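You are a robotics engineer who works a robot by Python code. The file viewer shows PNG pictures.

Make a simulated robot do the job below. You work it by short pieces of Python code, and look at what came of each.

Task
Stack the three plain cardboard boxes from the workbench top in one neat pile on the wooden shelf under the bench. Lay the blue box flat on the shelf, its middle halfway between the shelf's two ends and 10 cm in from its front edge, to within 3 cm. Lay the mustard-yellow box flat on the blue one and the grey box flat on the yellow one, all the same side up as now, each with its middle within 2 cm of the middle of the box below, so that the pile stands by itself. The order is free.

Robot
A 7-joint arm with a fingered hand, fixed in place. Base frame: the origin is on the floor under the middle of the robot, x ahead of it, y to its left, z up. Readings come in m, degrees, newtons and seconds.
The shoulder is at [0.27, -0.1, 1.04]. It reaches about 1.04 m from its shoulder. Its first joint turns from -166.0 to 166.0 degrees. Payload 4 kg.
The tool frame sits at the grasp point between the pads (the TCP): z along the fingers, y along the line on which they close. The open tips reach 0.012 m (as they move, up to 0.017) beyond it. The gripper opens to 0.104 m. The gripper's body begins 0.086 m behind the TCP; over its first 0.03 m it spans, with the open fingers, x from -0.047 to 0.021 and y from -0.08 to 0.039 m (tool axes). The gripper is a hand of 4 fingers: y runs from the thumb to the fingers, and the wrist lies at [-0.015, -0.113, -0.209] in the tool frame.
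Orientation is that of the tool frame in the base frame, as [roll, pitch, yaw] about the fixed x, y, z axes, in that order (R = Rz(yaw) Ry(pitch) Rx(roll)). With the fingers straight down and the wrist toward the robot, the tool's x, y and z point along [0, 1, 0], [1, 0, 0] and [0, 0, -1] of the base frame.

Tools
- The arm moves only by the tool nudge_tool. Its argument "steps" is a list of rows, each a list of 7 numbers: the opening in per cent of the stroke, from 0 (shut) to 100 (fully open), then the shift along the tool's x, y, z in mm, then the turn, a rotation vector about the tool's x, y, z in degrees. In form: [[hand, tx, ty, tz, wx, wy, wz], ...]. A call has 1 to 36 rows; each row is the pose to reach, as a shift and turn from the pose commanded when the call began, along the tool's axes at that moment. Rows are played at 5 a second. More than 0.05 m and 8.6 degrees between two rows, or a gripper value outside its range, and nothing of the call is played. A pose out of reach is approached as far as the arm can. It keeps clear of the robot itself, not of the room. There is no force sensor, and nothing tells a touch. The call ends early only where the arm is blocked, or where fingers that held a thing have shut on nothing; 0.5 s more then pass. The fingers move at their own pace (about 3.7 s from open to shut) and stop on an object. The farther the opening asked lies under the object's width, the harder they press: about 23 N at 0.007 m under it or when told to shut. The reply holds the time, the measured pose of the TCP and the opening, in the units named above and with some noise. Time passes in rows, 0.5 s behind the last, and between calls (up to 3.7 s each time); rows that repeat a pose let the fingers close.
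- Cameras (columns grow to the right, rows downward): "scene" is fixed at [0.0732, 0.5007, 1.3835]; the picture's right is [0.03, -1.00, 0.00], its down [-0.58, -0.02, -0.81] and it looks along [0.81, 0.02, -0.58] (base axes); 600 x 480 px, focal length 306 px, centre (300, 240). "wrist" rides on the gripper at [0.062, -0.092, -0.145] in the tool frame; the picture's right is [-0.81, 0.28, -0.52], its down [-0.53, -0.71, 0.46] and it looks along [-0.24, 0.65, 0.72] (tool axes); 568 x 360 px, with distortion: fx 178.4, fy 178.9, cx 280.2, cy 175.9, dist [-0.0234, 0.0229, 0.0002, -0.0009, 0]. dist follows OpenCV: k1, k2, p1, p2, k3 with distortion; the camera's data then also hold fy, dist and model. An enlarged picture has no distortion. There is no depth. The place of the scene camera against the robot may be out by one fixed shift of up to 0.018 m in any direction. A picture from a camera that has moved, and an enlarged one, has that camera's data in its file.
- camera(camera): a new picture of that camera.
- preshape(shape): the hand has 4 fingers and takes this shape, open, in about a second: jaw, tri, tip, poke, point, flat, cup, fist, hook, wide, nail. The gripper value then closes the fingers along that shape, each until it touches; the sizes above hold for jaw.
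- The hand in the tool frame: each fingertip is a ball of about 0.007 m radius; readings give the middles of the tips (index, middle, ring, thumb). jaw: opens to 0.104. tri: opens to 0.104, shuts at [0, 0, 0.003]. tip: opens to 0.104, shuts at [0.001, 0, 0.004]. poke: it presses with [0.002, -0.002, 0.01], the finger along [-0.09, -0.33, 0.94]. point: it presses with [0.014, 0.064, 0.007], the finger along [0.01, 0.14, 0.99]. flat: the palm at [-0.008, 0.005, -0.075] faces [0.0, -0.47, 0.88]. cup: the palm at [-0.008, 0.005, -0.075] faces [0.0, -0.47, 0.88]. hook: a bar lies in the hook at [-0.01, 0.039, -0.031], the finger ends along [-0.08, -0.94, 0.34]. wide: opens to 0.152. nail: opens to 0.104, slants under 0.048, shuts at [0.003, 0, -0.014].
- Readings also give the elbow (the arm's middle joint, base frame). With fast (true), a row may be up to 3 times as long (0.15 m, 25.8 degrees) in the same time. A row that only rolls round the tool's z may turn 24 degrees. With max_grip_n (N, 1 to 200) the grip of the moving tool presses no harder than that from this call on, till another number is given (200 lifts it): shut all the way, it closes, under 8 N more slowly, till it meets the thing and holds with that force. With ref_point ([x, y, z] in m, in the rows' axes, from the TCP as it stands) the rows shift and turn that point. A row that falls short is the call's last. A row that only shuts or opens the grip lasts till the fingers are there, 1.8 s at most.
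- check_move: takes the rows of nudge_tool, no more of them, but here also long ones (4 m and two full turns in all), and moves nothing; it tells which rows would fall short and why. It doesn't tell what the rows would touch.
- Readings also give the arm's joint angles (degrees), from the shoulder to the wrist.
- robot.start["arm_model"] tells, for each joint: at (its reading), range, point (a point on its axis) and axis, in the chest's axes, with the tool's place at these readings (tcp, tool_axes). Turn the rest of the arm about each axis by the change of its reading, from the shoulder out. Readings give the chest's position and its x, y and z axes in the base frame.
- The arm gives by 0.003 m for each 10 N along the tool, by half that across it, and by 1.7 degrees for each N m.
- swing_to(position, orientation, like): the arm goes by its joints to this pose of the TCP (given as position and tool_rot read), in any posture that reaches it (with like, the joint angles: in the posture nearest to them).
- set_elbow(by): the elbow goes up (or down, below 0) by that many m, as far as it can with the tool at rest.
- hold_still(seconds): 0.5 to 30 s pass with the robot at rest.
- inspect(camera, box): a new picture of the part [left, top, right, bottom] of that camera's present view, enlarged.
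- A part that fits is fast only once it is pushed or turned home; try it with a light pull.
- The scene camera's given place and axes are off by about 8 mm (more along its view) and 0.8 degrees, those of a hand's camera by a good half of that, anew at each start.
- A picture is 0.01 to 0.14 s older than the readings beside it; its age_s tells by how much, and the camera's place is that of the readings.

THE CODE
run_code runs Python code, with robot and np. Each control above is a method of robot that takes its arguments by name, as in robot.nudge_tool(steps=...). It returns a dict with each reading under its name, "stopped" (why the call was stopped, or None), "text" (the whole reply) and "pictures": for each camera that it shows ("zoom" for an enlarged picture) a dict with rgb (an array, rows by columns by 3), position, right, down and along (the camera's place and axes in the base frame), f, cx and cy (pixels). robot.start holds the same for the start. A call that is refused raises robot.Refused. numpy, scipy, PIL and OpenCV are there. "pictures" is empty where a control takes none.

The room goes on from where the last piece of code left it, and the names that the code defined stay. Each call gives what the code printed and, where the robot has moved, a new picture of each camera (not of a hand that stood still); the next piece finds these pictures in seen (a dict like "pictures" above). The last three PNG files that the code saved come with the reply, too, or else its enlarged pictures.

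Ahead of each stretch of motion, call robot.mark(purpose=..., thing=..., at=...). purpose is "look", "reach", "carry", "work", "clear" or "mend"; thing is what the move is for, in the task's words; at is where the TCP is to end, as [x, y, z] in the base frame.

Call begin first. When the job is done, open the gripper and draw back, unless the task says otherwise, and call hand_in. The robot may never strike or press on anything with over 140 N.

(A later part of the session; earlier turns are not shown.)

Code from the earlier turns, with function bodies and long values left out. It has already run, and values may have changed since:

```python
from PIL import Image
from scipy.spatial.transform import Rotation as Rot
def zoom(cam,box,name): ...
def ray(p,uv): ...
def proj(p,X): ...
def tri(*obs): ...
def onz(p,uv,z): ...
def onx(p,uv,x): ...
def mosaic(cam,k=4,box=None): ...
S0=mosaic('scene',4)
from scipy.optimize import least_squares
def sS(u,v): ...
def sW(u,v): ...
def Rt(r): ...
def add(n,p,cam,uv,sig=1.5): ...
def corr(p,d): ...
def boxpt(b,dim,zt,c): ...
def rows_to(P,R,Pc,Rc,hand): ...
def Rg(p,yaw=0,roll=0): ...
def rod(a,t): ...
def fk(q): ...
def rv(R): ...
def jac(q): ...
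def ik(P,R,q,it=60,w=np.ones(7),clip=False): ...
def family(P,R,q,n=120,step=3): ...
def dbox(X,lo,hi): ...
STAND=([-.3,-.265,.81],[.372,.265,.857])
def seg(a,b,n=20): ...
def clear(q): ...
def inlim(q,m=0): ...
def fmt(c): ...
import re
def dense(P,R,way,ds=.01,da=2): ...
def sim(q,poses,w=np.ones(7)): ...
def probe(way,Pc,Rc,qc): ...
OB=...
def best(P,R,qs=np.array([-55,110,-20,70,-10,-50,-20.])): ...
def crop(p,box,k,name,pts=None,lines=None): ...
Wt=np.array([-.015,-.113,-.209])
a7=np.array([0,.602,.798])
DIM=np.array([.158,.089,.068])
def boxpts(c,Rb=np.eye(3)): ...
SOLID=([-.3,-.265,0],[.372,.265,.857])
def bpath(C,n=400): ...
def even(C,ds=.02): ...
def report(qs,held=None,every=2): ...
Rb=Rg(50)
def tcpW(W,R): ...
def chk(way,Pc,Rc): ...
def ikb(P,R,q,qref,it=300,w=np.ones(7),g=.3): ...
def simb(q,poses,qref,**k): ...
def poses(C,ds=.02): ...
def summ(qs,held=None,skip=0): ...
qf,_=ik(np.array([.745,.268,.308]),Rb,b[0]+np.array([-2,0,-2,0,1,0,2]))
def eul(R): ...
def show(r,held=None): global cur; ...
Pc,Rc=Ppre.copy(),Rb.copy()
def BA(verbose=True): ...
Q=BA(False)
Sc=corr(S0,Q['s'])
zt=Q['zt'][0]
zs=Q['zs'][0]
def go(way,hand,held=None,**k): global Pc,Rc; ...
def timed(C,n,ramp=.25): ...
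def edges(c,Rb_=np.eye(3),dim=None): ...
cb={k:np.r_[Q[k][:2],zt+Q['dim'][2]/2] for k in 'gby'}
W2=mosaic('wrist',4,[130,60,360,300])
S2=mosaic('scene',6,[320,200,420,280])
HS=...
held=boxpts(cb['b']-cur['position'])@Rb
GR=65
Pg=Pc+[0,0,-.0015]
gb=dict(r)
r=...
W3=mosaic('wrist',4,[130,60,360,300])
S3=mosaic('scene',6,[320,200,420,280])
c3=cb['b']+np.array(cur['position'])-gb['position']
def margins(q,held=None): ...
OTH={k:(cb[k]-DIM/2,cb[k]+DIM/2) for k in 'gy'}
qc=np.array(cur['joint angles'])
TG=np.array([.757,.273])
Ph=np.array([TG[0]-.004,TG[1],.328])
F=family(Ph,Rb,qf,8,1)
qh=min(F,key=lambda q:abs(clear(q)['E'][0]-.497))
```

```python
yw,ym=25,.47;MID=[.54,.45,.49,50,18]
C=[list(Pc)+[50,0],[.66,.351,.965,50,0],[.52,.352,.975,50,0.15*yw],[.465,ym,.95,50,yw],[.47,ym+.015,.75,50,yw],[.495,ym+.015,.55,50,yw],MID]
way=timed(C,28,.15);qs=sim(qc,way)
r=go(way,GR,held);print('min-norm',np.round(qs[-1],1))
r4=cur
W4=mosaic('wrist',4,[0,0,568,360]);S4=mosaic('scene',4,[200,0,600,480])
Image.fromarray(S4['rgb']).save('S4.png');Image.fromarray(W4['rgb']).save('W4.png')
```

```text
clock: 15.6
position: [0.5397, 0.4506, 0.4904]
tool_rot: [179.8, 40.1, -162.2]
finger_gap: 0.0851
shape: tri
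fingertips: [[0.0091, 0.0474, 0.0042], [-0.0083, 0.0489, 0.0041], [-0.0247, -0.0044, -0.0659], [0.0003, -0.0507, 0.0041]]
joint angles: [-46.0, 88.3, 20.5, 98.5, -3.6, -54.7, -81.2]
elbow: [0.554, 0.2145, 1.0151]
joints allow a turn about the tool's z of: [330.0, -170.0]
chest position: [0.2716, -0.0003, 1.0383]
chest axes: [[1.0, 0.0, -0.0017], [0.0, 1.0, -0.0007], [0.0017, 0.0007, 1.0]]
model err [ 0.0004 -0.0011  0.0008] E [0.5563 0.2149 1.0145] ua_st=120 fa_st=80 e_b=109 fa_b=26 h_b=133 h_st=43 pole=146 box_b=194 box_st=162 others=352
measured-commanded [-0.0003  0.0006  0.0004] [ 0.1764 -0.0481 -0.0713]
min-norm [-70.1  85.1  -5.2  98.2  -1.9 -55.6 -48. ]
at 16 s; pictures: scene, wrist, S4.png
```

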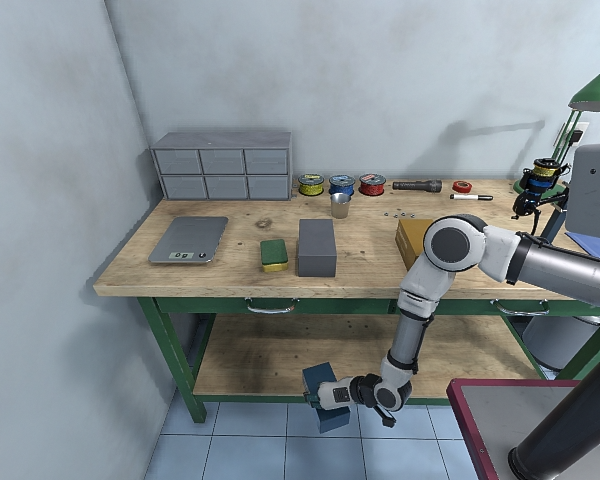

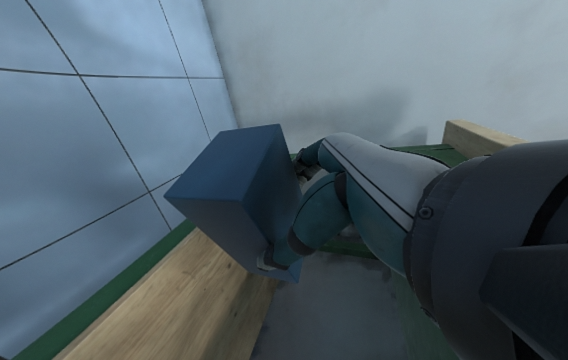

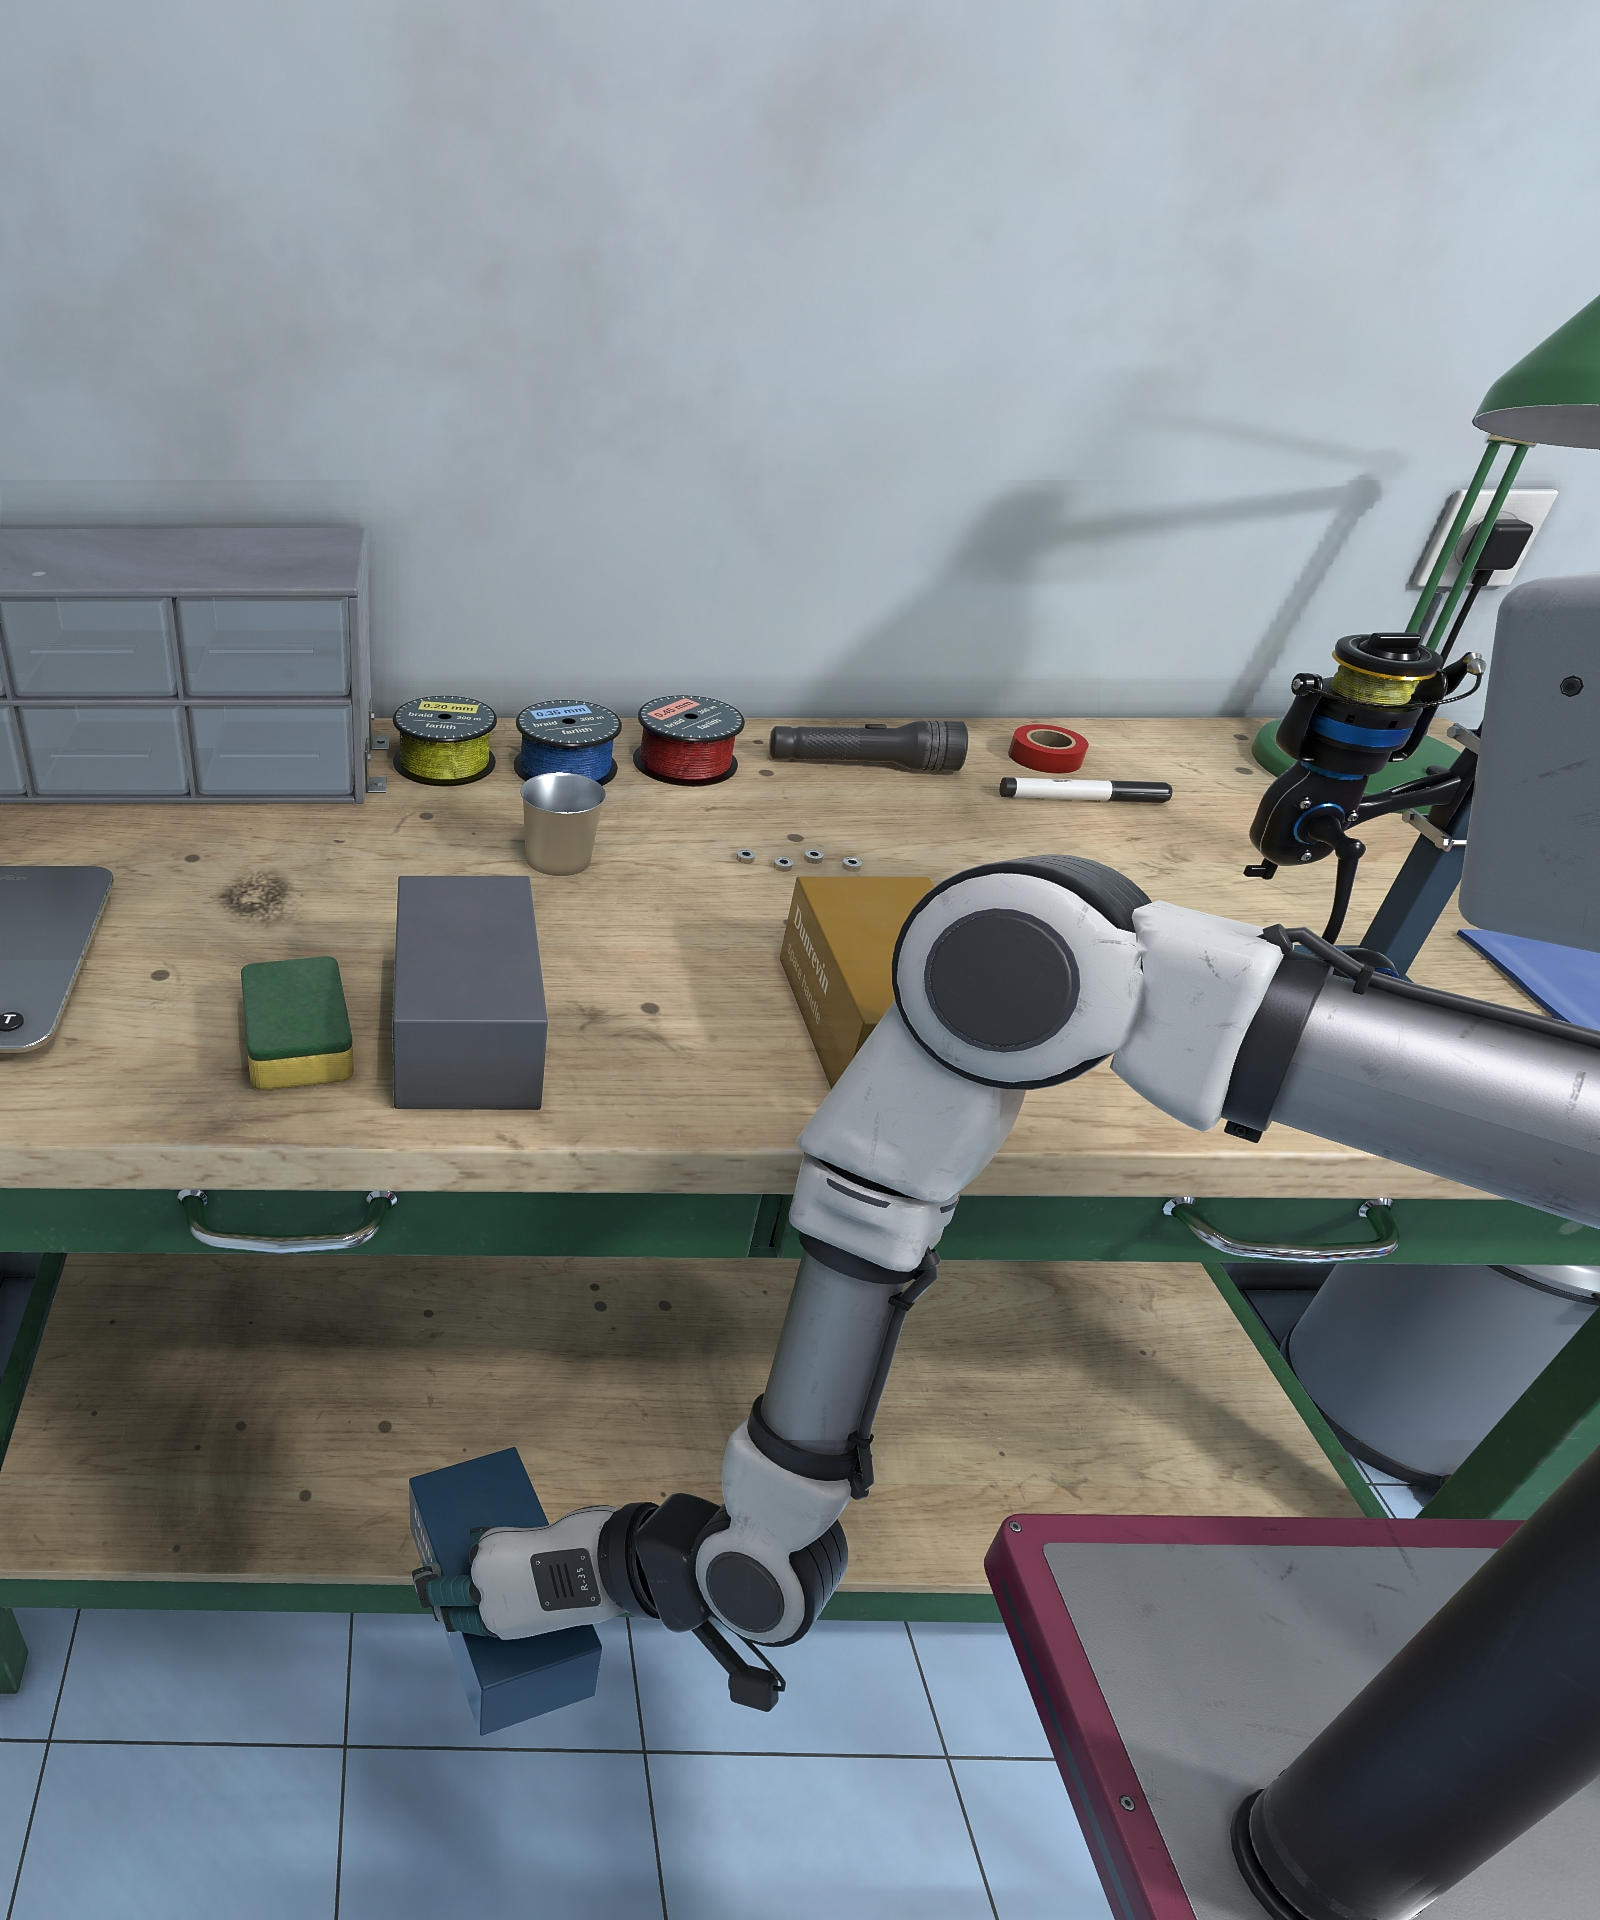

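```python
q4=np.array(cur['joint angles']);way4=way
qb=sim(q4,way4[::-1])[::-1]
report(qb,held,2)
up=[way4[i] for i in (22,18,14,11,8,4)]
Rp=Rg(90,-90)
def limit(way):
    t=chk(way,Pc,Rc);m=re.search(r'row (\d+): (.*?); short by ([\d.]+) m',t)
    if not m or int(m[1])!=len(way):return t
    d=np.array(way[-2][0])-way[-1][0];P=way[-1][0]+d/np.linalg.norm(d)*float(m[3])
    return m[2][:30],'TCP',np.round(P,3),'W',np.round(P+way[-1][1]@Wt,3)
for z in (1.0,1.1,1.15,1.2,1.25,1.3,1.35):
    print(z,limit(up+[(tcpW((.55,.2,z),Rg(50,45)),Rg(50,45)),(tcpW((.25,.2,z),Rg(50,45)),Rg(50,45))]))
for y in (.1,.15,.25,.3,.33,.36,.4):
    print(y,limit(up+[(tcpW((.55,y,1.24),Rg(50,45)),Rg(50,45)),(tcpW((.2,y,1.24),Rg(50,45)),Rg(50,45))]))
for u in [(2075,535),(2037,815),(2150,850),(2150,515)]:print(ray(Sc,sS(*u))[1],onx(Sc,sS(*u),.33))
```

```text
[0.696 0.351 0.952] [-29  26  23 122  19 -19 -80] E [0.452 0.019 1.406] ua_st=130 fa_st=290 e_b=317 fa_b=231 h_b=111 h_st=216 pole=191 box_b=40 box_st=254 others=39
[0.664 0.351 0.96 ] [-32  23  22 125  22 -20 -80] E [0.429 0.018 1.417] ua_st=130 fa_st=279 e_b=317 fa_b=243 h_b=120 h_st=201 pole=179 box_b=48 box_st=224 others=39
[0.606 0.351 0.969] [-38  18  22 130  28 -23 -81] E [0.394 0.013 1.431] ua_st=130 fa_st=261 e_b=317 fa_b=267 h_b=128 h_st=177 pole=141 box_b=57 box_st=172 others=37
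[0.544 0.36  0.971] [-43  15  24 134  34 -25 -83] E [0.367 0.012 1.439] ua_st=130 fa_st=248 e_b=317 fa_b=294 h_b=144 h_st=162 pole=100 box_b=59 box_st=122 others=26
[0.498 0.4   0.965] [-46  18  27 133  32 -25 -84] E [0.371 0.031 1.432] ua_st=130 fa_st=237 e_b=317 fa_b=303 h_b=168 h_st=153 pole=79 box_b=54 box_st=108 others=56
[0.475 0.45  0.939] [-46  25  30 128  24 -25 -84] E [0.404 0.068 1.407] ua_st=130 fa_st=213 e_b=317 fa_b=282 h_b=173 h_st=132 pole=89 box_b=40 box_st=128 others=64
[0.468 0.473 0.882] [-47  35  31 125  18 -31 -85] E [0.441 0.113 1.367] ua_st=130 fa_st=162 e_b=317 fa_b=238 h_b=156 h_st=86 pole=109 box_b=36 box_st=144 others=71
[0.468 0.48  0.82 ] [-48  44  30 124  15 -38 -85] E [0.471 0.151 1.319] ua_st=130 fa_st=107 e_b=316 fa_b=196 h_b=142 h_st=45 pole=126 box_b=35 box_st=150 others=74
[0.472 0.483 0.757] [-49  53  28 121  11 -44 -85] E [0.495 0.183 1.265] ua_st=130 fa_st=59 e_b=305 fa_b=162 h_b=133 h_st=40 pole=133 box_b=53 box_st=154 others=109
[0.477 0.485 0.695] [-49  62  27 117   7 -48 -85] E [0.514 0.206 1.208] ua_st=130 fa_st=35 e_b=281 fa_b=136 h_b=127 h_st=27 pole=133 box_b=58 box_st=158 others=161
[0.485 0.485 0.633] [-49  70  25 112   3 -50 -84] E [0.528 0.221 1.149] ua_st=130 fa_st=38 e_b=242 fa_b=107 h_b=125 h_st=31 pole=134 box_b=80 box_st=161 others=217
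[0.499 0.479 0.572] [-49  78  23 107  -1 -52 -83] E [0.539 0.226 1.091] ua_st=130 fa_st=47 e_b=188 fa_b=75 h_b=129 h_st=35 pole=136 box_b=122 box_st=161 others=274
[0.521 0.464 0.52 ] [-47  85  22 101  -3 -53 -82] E [0.549 0.222 1.042] ua_st=130 fa_st=65 e_b=137 fa_b=45 h_b=138 h_st=39 pole=142 box_b=167 box_st=161 others=324
[0.537 0.452 0.494] [-46  88  21  99  -4 -54 -81] E [0.555 0.216 1.018] ua_st=122 fa_st=79 e_b=112 fa_b=28 h_b=133 h_st=43 pole=146 box_b=191 box_st=162 others=349
[0.54 0.45 0.49] [-46  88  21  98  -4 -54 -81] E [0.556 0.215 1.014] ua_st=120 fa_st=81 e_b=109 fa_b=26 h_b=133 h_st=44 pole=146 box_b=195 box_st=162 others=353
1.0 ('joint 4 at its end (1 is at th', 'TCP', array([0.333, 0.367, 0.83 ]), 'W', array([0.326, 0.2  , 1.   ]))
1.1 ("the arm would meet the robot's", 'TCP', array([0.319, 0.367, 0.93 ]), 'W', array([0.312, 0.2  , 1.1  ]))
1.15 ("the arm would meet the robot's", 'TCP', array([0.321, 0.367, 0.98 ]), 'W', array([0.314, 0.2  , 1.15 ]))
1.2 ("the arm would meet the robot's", 'TCP', array([0.37 , 0.367, 1.03 ]), 'W', array([0.363, 0.2  , 1.2  ]))
1.25 ("the arm would meet the robot's", 'TCP', array([0.402, 0.367, 1.08 ]), 'W', array([0.395, 0.2  , 1.25 ]))
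1.3 ("the arm would meet the robot's", 'TCP', array([0.39 , 0.367, 1.13 ]), 'W', array([0.383, 0.2  , 1.3  ]))
1.35 ("the arm would meet the robot's", 'TCP', array([0.395, 0.367, 1.18 ]), 'W', array([0.388, 0.2  , 1.35 ]))
0.1 ('joint 4 at its end (1 is at th', 'TCP', array([0.394, 0.267, 1.07 ]), 'W', array([0.387, 0.1  , 1.24 ]))
0.15 ("the arm would meet the robot's", 'TCP', array([0.395, 0.317, 1.07 ]), 'W', array([0.388, 0.15 , 1.24 ]))
0.25 ("the arm would meet the robot's", 'TCP', array([0.392, 0.417, 1.07 ]), 'W', array([0.385, 0.25 , 1.24 ]))
0.3 ("the arm would meet the robot's", 'TCP', array([0.379, 0.467, 1.07 ]), 'W', array([0.372, 0.3  , 1.24 ]))
0.33 ("the arm would meet the robot's", 'TCP', array([0.371, 0.497, 1.07 ]), 'W', array([0.364, 0.33 , 1.24 ]))
0.36 ("the arm would meet the robot's", 'TCP', array([0.365, 0.527, 1.07 ]), 'W', array([0.358, 0.36 , 1.24 ]))
0.4 ("the arm would meet the robot's", 'TCP', array([0.352, 0.567, 1.07 ]), 'W', array([0.345, 0.4  , 1.24 ]))
[ 0.727  -0.6367 -0.2568] [0.33   0.284  1.2714]
[ 0.6443 -0.6373 -0.4227] [0.33   0.2558 1.1958]
[ 0.6008 -0.6794 -0.4213] [0.33   0.2204 1.1845]
[ 0.7103 -0.6623 -0.2383] [0.33   0.2699 1.2758]
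at 16 s; pictures: scene, wrist
```

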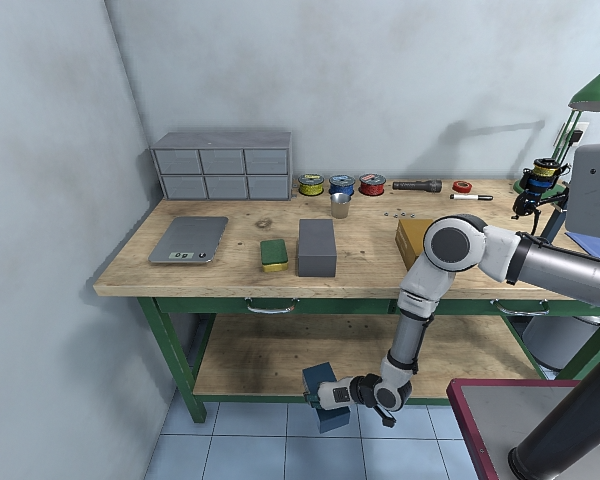

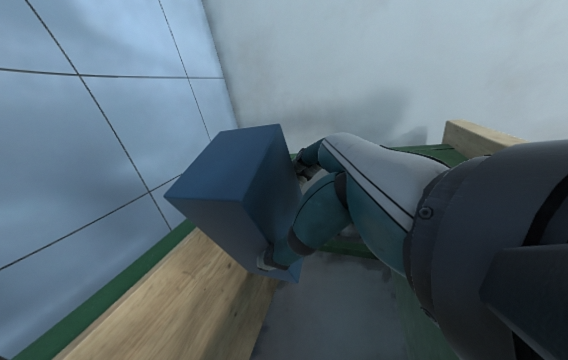

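View /workdir/runs/start0/W4.png

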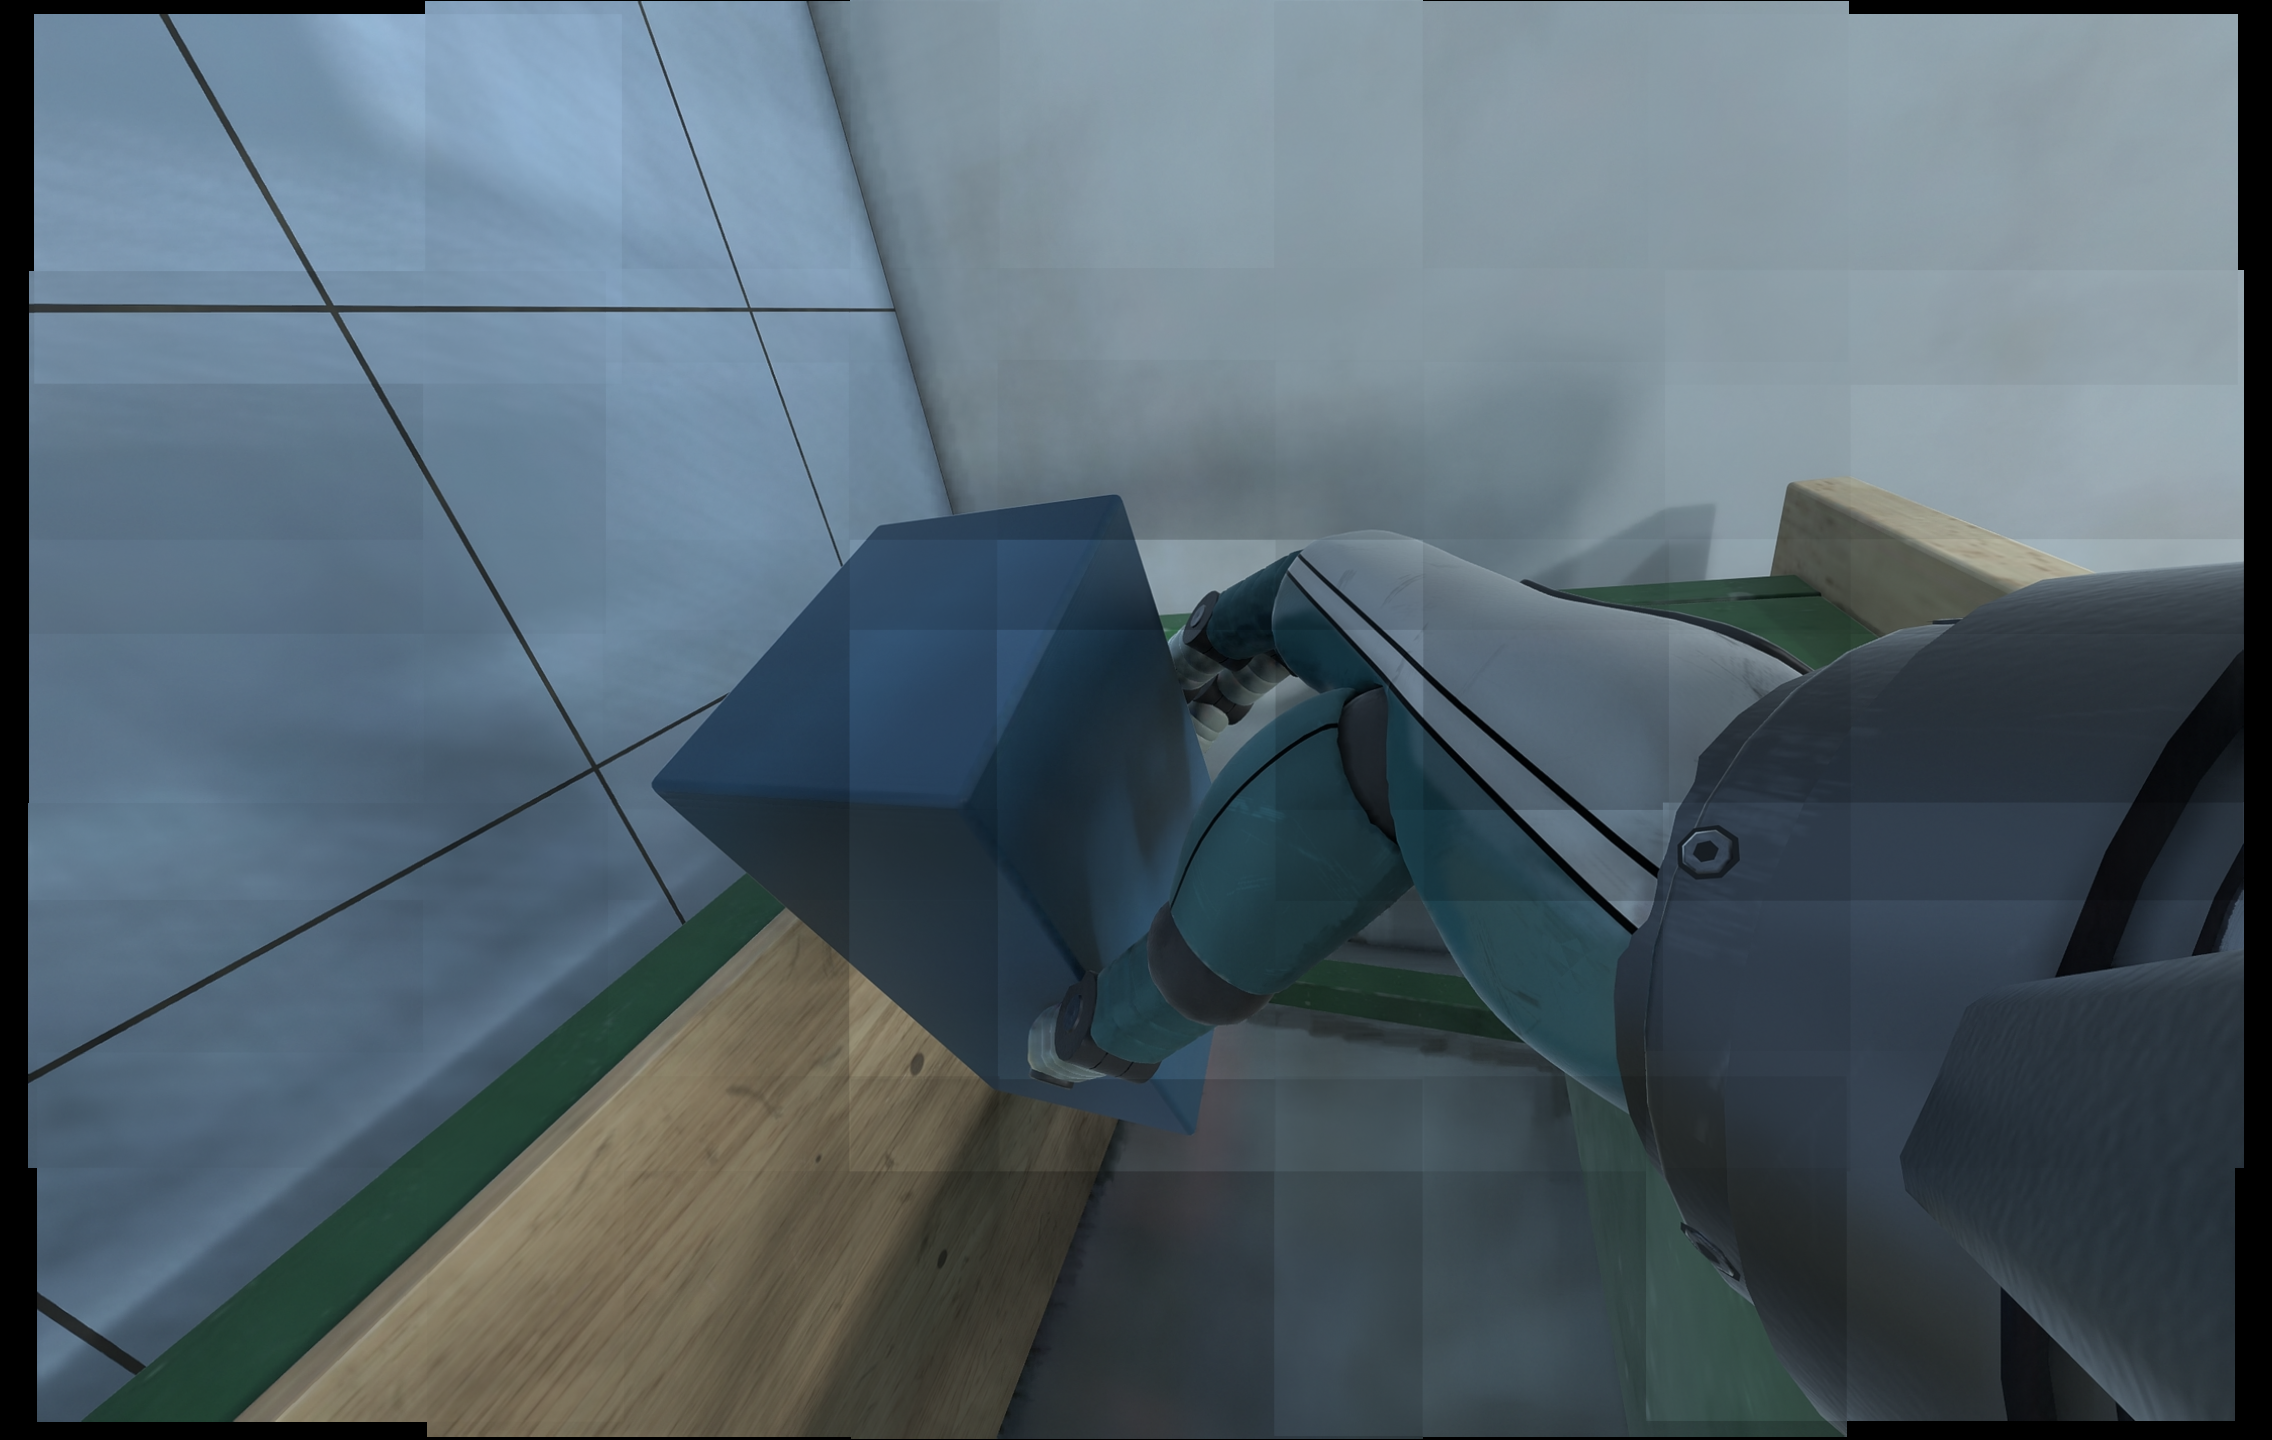

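```python
P,R,pts,ax=fk(q4);S_,E_,W_=pts[1],pts[3],pts[5];E0=S_+ax[2]*((E_-S_)@ax[2])
crop(corr(S4,Q['s']),[600,780,1600,1750],1,'ov4',[(E_,.048),(E_+ax[3]*.055,.035),(E_-ax[3]*.055,.035),(pts[4],.04),(W_,.04)],[(S_,E_),(S_,E0),(pts[4],W_),(E_,W_)])
def pinned(W,R,j,val,q):
    def f(x):
        qq=np.insert(x,j,val);P,Rr,pts,_=fk(qq);return np.r_[P-tcpW(W,R),.3*rv(R@Rr.T)]
    so=least_squares(f,np.delete(np.array(q,float),j));return np.insert(so.x,j,val),so.cost
for W,R,j,val,q in [((.463,.306,.478),Rg(45),4,-164,[-60,111,6,65,-165,53,113]),((.463,.306,.472),Rg(30),4,-164,[-60,111,6,65,-165,53,113]),((.62,.155,.468),Rg(30),4,-164,[-59,117,-27,66,-162,62,136]),((.463,.306,.449),Rg(60,-45),1,118,[-50,118,20,57,-130,36,110]),((.413,.146,.609),Rg(45),4,-164,[-65,95,-3,112,-167,81,132])]:
    qq,c=pinned(W,R,j,val,q);print(np.round(qq),round(c,8),fmt(clear(qq)))
print()
Pf=np.array([.753,.273,.307]);F=family(Pf,Rb,qf,14,1)
for ex in (.485,.495,.505,.515):
    q=min(F,key=lambda q:abs(clear(q)['E'][0]-ex)).copy();c0=clear(q);q[6]=-172
    P,R,pts,_=fk(q);W=P+R@Wt
    Wa=W+[0,0,.06];Wb=W-[0,0,.06]
    way=[(tcpW((.56,.3,.62),Rc),Rc),(tcpW(Wa,R),R)]+[(tcpW(Wa+(Wb-Wa)*t,R),R) for t in np.linspace(.3,1,29)]
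    t=chk(way,Pc,Rc);m=re.search(r'row (\d+): (.*?); short by ([\d.]+) m',t)
    if m:
        k=int(m[1])-1;We=way[k][0]+R@Wt;qq,c=pinned(We,R,6,-172,q);c=clear(qq)
        print(ex,'planned ua',round(c0['ua_stand'],4),round(c0['ua0_stand'],4),'|',m[2][:34],m[3],'dz',round(We[2]-W[2],4),np.round(qq),np.round(c['E'],3),round(c['ua_stand'],4),round(c['ua0_stand'],4))
    else:print(t)
print()
for z in (.44,.45,.455,.46,.47,.48,.49,.5):
    t=chk([(tcpW((.1,.2,.6),Rc),Rc),(tcpW((.1,-.3,.6),Rc),Rc),(tcpW((.463,.306,z),Rc),Rc)],Pc,Rc);print(z,t)
```

```text
[ -61.  111.    5.   65. -164.   53.  115.] 0.0 E=[0.454 0.234 0.849] W=[0.463 0.305 0.478] ua_stand=0.054 ua0_stand=0.08 fa_stand=0.082 e_bench=0.144 fa_bench=0.143 fa0_bench=0.149
[ -57.  113.   10.   63. -164.   65.   98.] 0.0 E=[0.471 0.218 0.84 ] W=[0.463 0.305 0.472] ua_stand=0.058 ua0_stand=0.084 fa_stand=0.099 e_bench=0.127 fa_bench=0.127 fa0_bench=0.142
[ -57.  116.  -25.   66. -164.   62.  134.] 0.0 E=[0.483 0.196 0.818] W=[0.62  0.154 0.468] ua_stand=0.053 ua0_stand=0.067 fa_stand=0.111 e_bench=0.115 fa_bench=0.1 fa0_bench=0.093
[ -51.  118.   19.   57. -137.   53.  116.] 0.0 E=[0.485 0.185 0.807] W=[0.463 0.306 0.449] ua_stand=0.049 ua0_stand=0.074 fa_stand=0.113 e_bench=0.113 fa_bench=0.113 fa0_bench=0.142
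[ -71.   96.   -8.  112. -164.   79.  139.] 0.0 E=[0.412 0.293 0.957] W=[0.413 0.145 0.609] ua_stand=0.11 ua0_stand=0.145 fa_stand=0.04 e_bench=0.215 fa_bench=0.186 fa0_bench=0.177

0.485 planned ua 0.0568 0.07 | the arm would meet the robot's bod 0.004 dz -0.015 [ -57.  118.  -27.   62.    1.  -50. -172.] [0.482 0.189 0.809] 0.0486 0.0605
0.495 planned ua 0.063 0.0775 | joint 2, 7 at its end (1 is at the 0.005 dz -0.027 [ -55.  119.  -25.   59.    0.  -49. -172.] [0.488 0.177 0.8  ] 0.0478 0.0606
0.505 planned ua 0.0701 0.086 | joint 2, 7 at its end (1 is at the 0.004 dz -0.03 [ -52.  119.  -22.   58.   -2.  -49. -172.] [0.498 0.17  0.801] 0.0529 0.067
0.515 planned ua 0.0753 0.0922 | joint 2, 7 at its end (1 is at the 0.003 dz -0.033 [ -51.  119.  -20.   57.   -3.  -48. -172.] [0.506 0.163 0.801] 0.0562 0.0712

0.44 would fall short: row 1, 2, 3 (row 1: the arm would meet the robot's body; short by 0.234 m and 0.0 degrees; no clear posture reaches the last pose from here)
0.45 would fall short: row 1, 2, 3 (row 1: the arm would meet the robot's body; short by 0.234 m and 0.0 degrees; another posture of the arm reaches the last pose)
0.455 would fall short: row 1, 2, 3 (row 1: the arm would meet the robot's body; short by 0.234 m and 0.0 degrees; another posture of the arm reaches the last pose)
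0.46 would fall short: row 1, 2, 3 (row 1: the arm would meet the robot's body; short by 0.234 m and 0.0 degrees; another posture of the arm reaches the last pose)
0.47 would fall short: row 1, 2, 3 (row 1: the arm would meet the robot's body; short by 0.234 m and 0.0 degrees; another posture of the arm reaches the last pose)
0.48 would fall short: row 1, 2, 3 (row 1: the arm would meet the robot's body; short by 0.234 m and 0.0 degrees; another posture of the arm reaches the last pose)
0.49 would fall short: row 1, 2, 3 (row 1: the arm would meet the robot's body; short by 0.234 m and 0.0 degrees; another posture of the arm reaches the last pose)
0.5 would fall short: row 1, 2, 3 (row 1: the arm would meet the robot's body; short by 0.234 m and 0.0 degrees; another posture of the arm reaches the last pose)
at 16 s; pictures: scene, wrist, ov4.png
```

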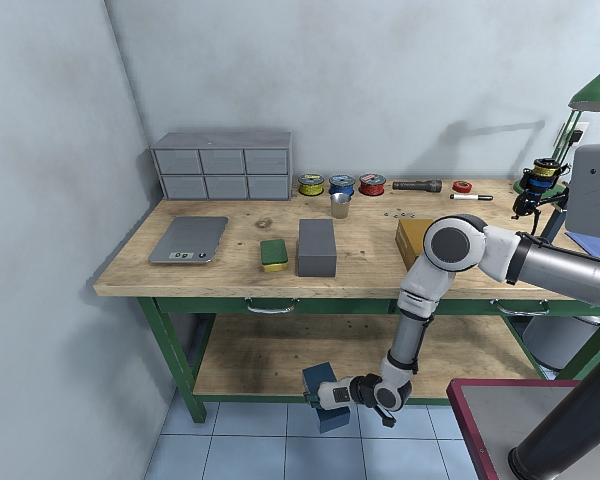

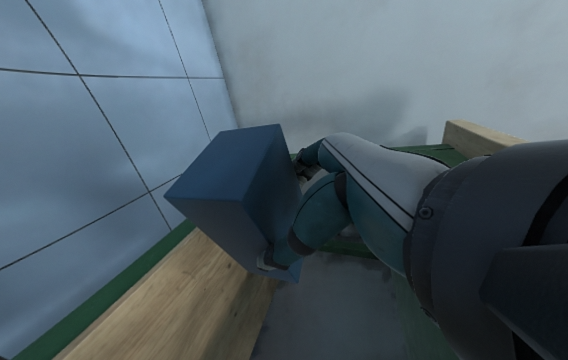

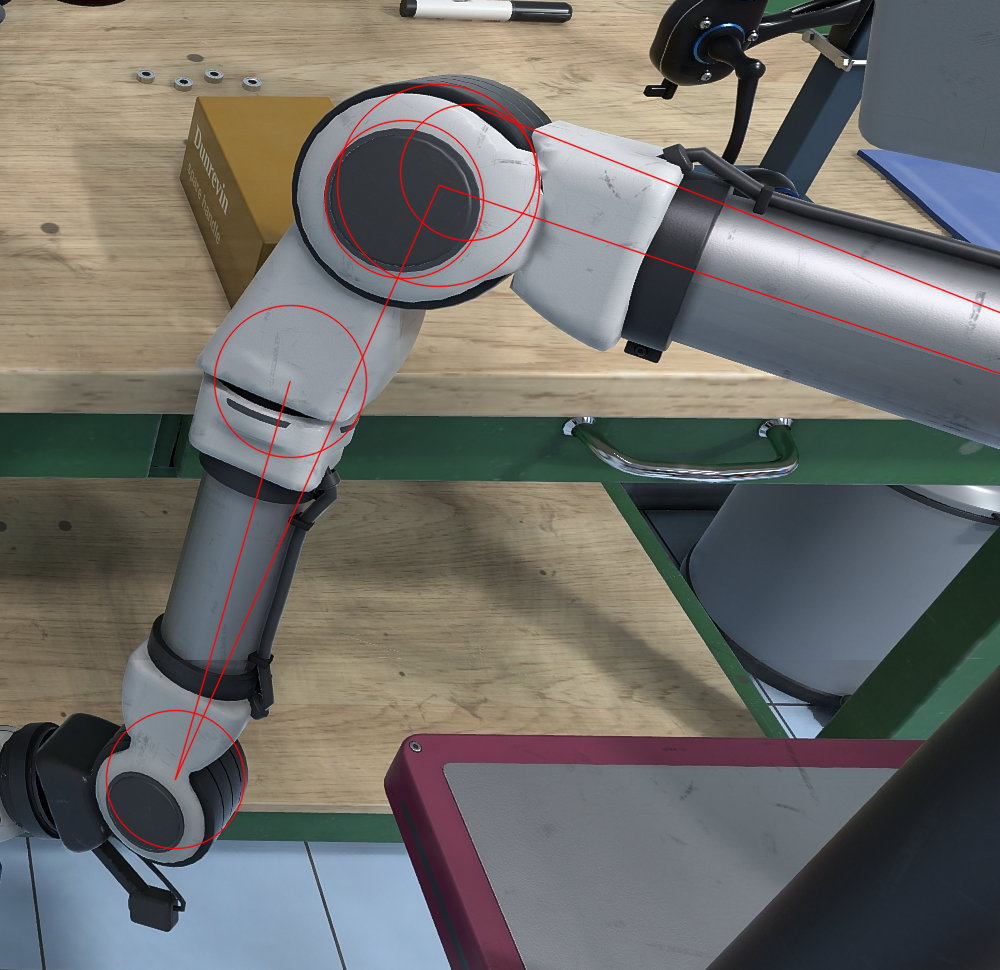

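```python
W4c=corr(W4,Q['w'])
for n in ['H_k1','H_k2']:print(n,proj(W4c,np.r_[Q[n],zs]))
for u in [(1103,1180),(1135,1303),(1257,1173)]:print(u,proj(W4c,onz(Sc,sS(*u),zs)))
for u in [(333,308),(595,768),(750,309)]:print(onz(W4c,u,0))
print([onz(W4c,u,.81) for u in [(1789,486),(1795,576),(1820,594),(1877,635),(2003,590)]])
HEAD=([.17,.09,1.18],[.345,.31,1.31])
def margins(q,held=None):
    c=clear(q);P,R,pts,ax=fk(q);X=P+HS[:,:3]@R.T
    bench=lambda X:np.min([dbox(X,*o) for o in OB.values()],axis=0)
    pole=lambda X:np.minimum(dbox(X,[.249,.2,.85],[.249,.2,1.25])-.019,dbox(X,*HEAD))
    u=np.cross(ax[3],ax[4]);u/=np.linalg.norm(u);v=np.cross(ax[3],u);an=np.linspace(0,2*np.pi,24,endpoint=False)
    ring=np.outer(np.cos(an),u)+np.outer(np.sin(an),v)
    EL=np.vstack([pts[3]+ax[3]*h+ring*.054 for h in (-.047,0,.047)])
    fa=seg(pts[4],pts[5]);blk=np.vstack([seg(pts[3],pts[4],6),pts[4]+ax[4]*.03])
    m=dict(ua_st=c['ua_stand']-.052,fa_st=min(dbox(fa,*STAND).min()-.04,dbox(blk,*STAND).min()-.053,dbox(EL,*STAND).min()),e_b=bench(EL).min(),fa_b=min(bench(fa).min()-.04,bench(blk).min()-.053),h_b=(bench(X)-HS[:,3]).min(),h_st=(dbox(X,*SOLID)-HS[:,3]).min(),pole=min((pole(X)-HS[:,3]).min(),pole(seg(pts[1],pts[3])).min()-.05,pole(fa).min()-.04,pole(blk).min()-.053,pole(EL).min()))
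    if held is not None:
        B=P+held@R.T;m['box_b']=min(dbox(B,*OB[k]).min() for k in ('top','drawer','h1'));m['box_st']=dbox(B,*SOLID).min()
        m['others']=min([dbox(B,*o).min() for o in OTH.values()])
    m['e_oth']=min([dbox(EL,*o).min() for o in OTH.values()])
    return m
F=family(Pf,Rb,qf,14,.5);qfin=min(F,key=lambda q:abs(clear(q)['E'][0]-.502))
Ph=Pf+[0,0,.022];qh=sim(qfin,[(Pf+[0,0,.011],Rb),(Ph,Rb)])[-1]
sw=[q4+(qh-q4)*t for t in np.linspace(0,1,11)];report(sw+[qfin],held,1)
print([round(np.degrees(np.arccos((fk(q)[1]@Rb.T)[2,2].clip(-1,1))),1) for q in sw])
```

```text
H_k1 [[ 922.2951 1060.5883]]
H_k2 [[950.7618 895.5482]]
(1103, 1180) [[ 947.5843 1254.087 ]]
(1135, 1303) [[ 825.2968 1152.0304]]
(1257, 1173) [[ 736.7878 1698.697 ]]
[0.3147 0.5857 0.    ]
[0.6142 0.5847 0.    ]
[0.3146 0.8846 0.    ]
[array([0.6031, 1.0133, 0.81  ]), array([0.6619, 0.9751, 0.81  ]), array([0.6619, 0.9335, 0.81  ]), array([0.6619, 0.856 , 0.81  ]), array([0.6033, 0.7671, 0.81  ])]
[0.54  0.449 0.491] [-46  88  20  98  -4 -55 -81] E [0.556 0.215 1.015] ua_st=120 fa_st=92 e_b=99 fa_b=15 h_b=133 h_st=43 pole=118 box_b=194 box_st=162 others=352 e_oth=51
[0.564 0.426 0.461] [-47  91  16  96  -4 -55 -76] E [0.553 0.216 0.997] ua_st=113 fa_st=108 e_b=84 fa_b=6 h_b=125 h_st=53 pole=124 box_b=224 box_st=163 others=383 e_oth=40
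[0.587 0.403 0.435] [-48  93  12  93  -3 -55 -71] E [0.549 0.217 0.979] ua_st=104 fa_st=116 e_b=69 fa_b=-2 h_b=119 h_st=66 pole=130 box_b=251 box_st=168 others=410 e_oth=32
[0.611 0.38  0.411] [-49  95   8  90  -3 -54 -65] E [0.544 0.217 0.962] ua_st=96 fa_st=121 e_b=56 fa_b=-5 h_b=117 h_st=82 pole=136 box_b=273 box_st=179 others=434 e_oth=28
[0.634 0.358 0.391] [-49  97   4  87  -3 -54 -60] E [0.539 0.217 0.945] ua_st=86 fa_st=117 e_b=44 fa_b=-8 h_b=117 h_st=101 pole=141 box_b=292 box_st=194 others=454 e_oth=25
[0.657 0.337 0.375] [-50 100  -1  85  -3 -54 -55] E [0.534 0.216 0.929] ua_st=77 fa_st=106 e_b=33 fa_b=-9 h_b=120 h_st=119 pole=139 box_b=309 box_st=213 others=468 e_oth=28
[0.678 0.319 0.361] [-51 102  -5  82  -3 -54 -50] E [0.529 0.214 0.913] ua_st=67 fa_st=95 e_b=23 fa_b=-6 h_b=121 h_st=138 pole=138 box_b=323 box_st=232 others=481 e_oth=33
[0.699 0.303 0.35 ] [-52 104  -9  79  -3 -54 -44] E [0.523 0.212 0.897] ua_st=57 fa_st=86 e_b=18 fa_b=-4 h_b=110 h_st=156 pole=136 box_b=334 box_st=252 others=492 e_oth=39
[0.719 0.29  0.341] [-53 106 -13  76  -3 -54 -39] E [0.517 0.21  0.882] ua_st=47 fa_st=78 e_b=15 fa_b=0 h_b=102 h_st=174 pole=134 box_b=343 box_st=272 others=501 e_oth=45
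[0.737 0.28  0.334] [-54 109 -18  74  -3 -54 -34] E [0.511 0.207 0.867] ua_st=37 fa_st=70 e_b=18 fa_b=7 h_b=96 h_st=191 pole=133 box_b=350 box_st=289 others=508 e_oth=52
[0.753 0.273 0.329] [-55 111 -22  71  -3 -54 -28] E [0.504 0.203 0.853] ua_st=27 fa_st=63 e_b=24 fa_b=14 h_b=91 h_st=207 pole=131 box_b=356 box_st=305 others=514 e_oth=59
[0.753 0.273 0.307] [-54 114 -22  66  -2 -52 -29] E [0.502 0.191 0.831] ua_st=16 fa_st=61 e_b=27 fa_b=22 h_b=69 h_st=207 pole=135 box_b=378 box_st=305 others=536 e_oth=65
[np.float64(0.3), np.float64(0.9), np.float64(1.8), np.float64(2.3), np.float64(2.6), np.float64(2.6), np.float64(2.3), np.float64(2.0), np.float64(1.4), np.float64(0.8), np.float64(0.0)]
at 16 s; pictures: none, as the robot has not moved
```

```python
for n,uv in {'F_1_1':(333,308),'F_0_1':(595,768),'F_1_0':(750,309),'H_k1':(917,1063),'H_k8':(942,1258),'H_k9':(818,1158)}.items():add(n,W4,'w',sW(*uv))
add('H_k8',S0,'s',sS(1103,1180));add('H_k9',S0,'s',sS(1135,1303))
Q=BA();Sc=corr(S0,Q['s']);zt=Q['zt'][0];zs=Q['zs'][0]
print(Q['H_fl'],Q['H_fr'],[onz(Sc,sS(*u),zs) for u in [(1200,1418),(1600,1425),(778,1128),(1800,1137),(1945,1360)]],onx(Sc,sS(1393,1130),.66))
cb={k:np.r_[Q[k][:2],zt+Q['dim'][2]/2] for k in 'gby'}
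def corner(c):return np.array([1 if c[0]=='b' else -1,1 if c[1]=='l' else -1,-1 if c.endswith('0') else 1])*Q['dim']/2
def fitbox(obs,c0,yaw0=0):
    def f(x):
        R=Rot.from_euler('xyz',x[3:],degrees=True).as_matrix()
        return np.concatenate([(proj(p,x[:3]+R@corner(c))[0]-np.array(uv)-.5)/sg for p,c,uv,sg in obs])
    so=least_squares(f,np.r_[c0,0,0,yaw0],x_scale=[.001]*3+[1]*3);return so.x,np.abs(so.fun).max()
W4c=corr(W4,Q['w']);S4c=corr(S4,Q['s'])
ow=[(W4c,c,uv,3) for c,uv in {'fl':(1120,492),'fl0':(880,525),'fr0':(648,786),'fr':(963,804),'br0':(996,1089),'br':(1195,1137)}.items()]
os_=[(S4c,c,uv,1) for c,uv in {'bl':(409,1478),'br':(516,1447),'fl':(482,1686),'fr':(602,1647),'fl0':(481,1735),'fr0':(596,1695)}.items()]
for o in (ow,os_,ow+os_):
    x,e=fitbox(o,np.array(cur['position'])-[0,0,.026],18);print(x,e,Rot.from_euler('z',-18,degrees=True).apply(x[:3]-cur['position']))
OB['drawer']=([.655,-.39,.678],[1.2,.93,.81]);OB['top']=([.599,-.48,.81],[1.2,1.02,.85]);OB['h1']=([.615,.52,.722],[.66,.68,.752]);OB['h2']=([.615,-.15,.722],[.66,.01,.752])
for Pm,yw_,ex in [((.6,.40,.43),12,.43),((.62,.385,.41),10,.44),((.65,.36,.385),8,.45),((.68,.335,.36),5,.46)]:
    F=family(np.array(Pm),Rg(50,yw_),qh,25,1.5);qm=min(F,key=lambda q:abs(clear(q)['E'][0]-ex))
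    print(Pm,np.round(qm),summ([q4+(qm-q4)*t for t in np.linspace(0,1,15)],held));print('    ',summ([qm+(qh-qm)*t for t in np.linspace(0,1,15)],held))
```

```text
K_tip2 [0.5387 0.2977 1.1817] [ 1.3 -1.8  3.6  8.9]
K_tip3 [0.4198 0.3266 1.1799] [-1.6  2.3 -1.  -5.3]
K_1tip0 [0.6758 0.4064 0.9523] [-0.2 -0.6  5.   1.8]
K_1tip1 [0.689  0.4082 0.9619] [-0.8 -3.9]
K_1tip3 [0.6811 0.289  0.9584] [  1.6 -10.5]
H_k7 [0.7444 0.2755 0.2455] [-44.5   0.4  -0.6   1.6]
s [-0.0011  0.0158  0.0202 -0.0043 -0.0028  0.014 ] +- [0.0024 0.0017 0.0019 0.0021 0.0035 0.0029]
w [-0.0033 -0.0004 -0.004   0.0139 -0.005  -0.0022] +- [0.0009 0.0011 0.0013 0.0036 0.0022 0.0032]
zt [0.8502] +- [0.0011]
zs [0.2455] +- [0.0019]
tile [0.6144 0.8866 0.002  0.2996] +- [0.0024 0.0017 0.0043 0.0004]
dim [0.1575 0.0889 0.0679] +- [0.001  0.0005 0.0005]
g [0.7119 0.4803 0.0026] +- [0.0012 0.001  0.0061]
b [0.7115 0.3509 0.002 ] +- [0.0012 0.0009 0.0054]
y [0.7119 0.2115 0.0018] +- [0.0016 0.001  0.0057]
V0.389_0.387_1.329 [-0.0009  0.0002  0.0002 -0.0002 -0.0009 -0.001 ] +- [0.0009 0.0008 0.0009 0.0024 0.0023 0.0022]
V0.435_0.319_0.561 [ 0.0002 -0.0002  0.0002  0.001   0.001  -0.0007] +- [0.0009 0.001  0.0009 0.0023 0.0023 0.0023]
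V0.539_0.257_1.032 [ 0.0004 -0.0001 -0.0007  0.0005 -0.0007  0.0015] +- [0.0008 0.0008 0.0008 0.0021 0.0021 0.0021]
[0.6599 0.9263] [ 0.6614 -0.3819] [array([0.6604, 0.4057, 0.2455]), array([0.6601, 0.0038, 0.2455]), array([1.0319, 0.93  , 0.2455]), array([ 1.0336, -0.3815,  0.2455]), array([ 0.7351, -0.382 ,  0.2455])] [0.66   0.2783 0.6854]
[ 0.5442  0.4521  0.4613 -0.9811  0.4843 18.5879] 1.1210498162492968 [ 0.0047  0.0001 -0.0291]
[ 0.5456  0.4513  0.459   0.4478  1.1119 18.6847] 2.4117768054420026 [ 0.0058 -0.0011 -0.0314]
[ 0.5442  0.4516  0.4618 -0.5236  0.64   18.5388] 3.1364999782392715 [ 0.0046 -0.0005 -0.0286]
(0.6, 0.4, 0.43) [-69.  94. -12.  92.  -1. -57. -39.] ua_st=74 fa_st=40 e_b=98 fa_b=16 h_b=120 h_st=39 pole=64 box_b=181 box_st=145 others=352 e_oth=51
     ua_st=27 fa_st=40 e_b=25 fa_b=15 h_b=91 h_st=77 pole=64 box_b=241 box_st=180 others=413 e_oth=59
(0.62, 0.385, 0.41) [-67.  97. -13.  89.  -1. -57. -39.] ua_st=62 fa_st=43 e_b=91 fa_b=16 h_b=118 h_st=42 pole=74 box_b=181 box_st=149 others=352 e_oth=51
     ua_st=27 fa_st=43 e_b=25 fa_b=15 h_b=91 h_st=93 pole=74 box_b=261 box_st=192 others=433 e_oth=59
(0.65, 0.36, 0.385) [-66. 101. -16.  84.  -1. -57. -35.] ua_st=42 fa_st=32 e_b=76 fa_b=16 h_b=115 h_st=43 pole=81 box_b=181 box_st=151 others=352 e_oth=50
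     ua_st=27 fa_st=32 e_b=25 fa_b=15 h_b=91 h_st=119 pole=81 box_b=286 box_st=213 others=459 e_oth=59
(0.68, 0.335, 0.36) [-64. 105. -18.  80.  -0. -56. -32.] ua_st=28 fa_st=30 e_b=60 fa_b=12 h_b=122 h_st=43 pole=92 box_b=181 box_st=154 others=352 e_oth=45
     ua_st=27 fa_st=30 e_b=25 fa_b=15 h_b=91 h_st=143 pole=92 box_b=311 box_st=237 others=484 e_oth=59
at 16 s; pictures: none, as the robot has not moved
```

```python
def swing(P,R,q,held=None):
    global Pc,Rc
    r=robot.swing_to(position=list(map(float,P)),orientation=eul(R),like=list(map(float,q)));show(r,held)
    Pc,Rc=np.array(P,float),R;d=np.abs(np.array(r['joint angles'])-q).max()
    print('measured-commanded',np.array(r['position'])-Pc,'joint diff',round(d,2));return d
Pf=np.array([.753,.273,.308]);F=family(Pf,Rb,qf,14,.5);qfin=min(F,key=lambda q:abs(clear(q)['E'][0]-.5))
Ph=Pf+[0,0,.02];qh=sim(qfin,[(Pf+[0,0,.01],Rb),(Ph,Rb)])[-1]
Pm=np.array([.62,.385,.41]);Rm=Rg(50,10);F=family(Pm,Rm,qh,25,1.5);qm=min(F,key=lambda q:abs(clear(q)['E'][0]-.44))
d=swing(Pm,Rm,qm,held)
if d<1.5 and cur['finger_gap']>.08: swing(Ph,Rb,qh,held)
W5=mosaic('wrist',4,[0,0,340,360]);S5=mosaic('scene',4,[300,240,600,480]);r5=cur
c5=np.array(cur['position'])+[.0045,0,-.0287]
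crop(corr(W5,Q['w']),[0,0,1360,1440],1,'w5',lines=edges(c5)+[([.6605,.15,zs],[.6605,.9,zs])])
crop(corr(S5,Q['s']),[0,0,1200,960],1,'s5',lines=edges(c5))
```

```text
clock: 17.1
position: [0.6198, 0.3845, 0.4088]
tool_rot: [180.0, 40.0, -169.9]
finger_gap: 0.0849
shape: tri
fingertips: [[0.0087, 0.0466, 0.0044], [-0.0093, 0.0476, 0.0045], [-0.0247, -0.0044, -0.0659], [0.0002, -0.0494, 0.0029]]
joint angles: [-66.8, 96.9, -12.4, 88.7, -0.8, -57.3, -38.9]
elbow: [0.4426, 0.2768, 0.9504]
chest position: [0.2716, -0.0003, 1.0383]
chest axes: [[1.0, 0.0, -0.0016], [0.0, 1.0, -0.0007], [0.0016, 0.0007, 1.0]]
model err [ 0.0008 -0.0002  0.0019] E [0.4431 0.2788 0.9497] ua_st=63 fa_st=44 e_b=113 fa_b=63 h_b=117 h_st=93 pole=75 box_b=260 box_st=192 others=432 e_oth=130
measured-commanded [-0.0002 -0.0005 -0.0012] joint diff 0.94
clock: 19.1
position: [0.7535, 0.2745, 0.3285]
tool_rot: [-180.0, 39.9, -179.8]
finger_gap: 0.0849
shape: tri
fingertips: [[0.0087, 0.0466, 0.0044], [-0.0093, 0.0476, 0.0045], [-0.0247, -0.0044, -0.0659], [0.0002, -0.0494, 0.0029]]
joint angles: [-54.3, 110.8, -21.6, 70.8, -3.5, -53.8, -28.9]
elbow: [0.5055, 0.2015, 0.8518]
chest position: [0.2717, -0.0006, 1.0382]
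chest axes: [[1.0, -0.0001, -0.0018], [0.0001, 1.0, -0.0004], [0.0018, 0.0004, 1.0]]
model err [ 0.0005 -0.0007  0.0014] E [0.5068 0.2021 0.8541] ua_st=29 fa_st=66 e_b=23 fa_b=12 h_b=92 h_st=208 pole=133 box_b=341 box_st=306 others=513 e_oth=56
measured-commanded [0.0005 0.0015 0.0005] joint diff 1.08
at 19 s; pictures: scene, wrist, w5.png, s5.png
```

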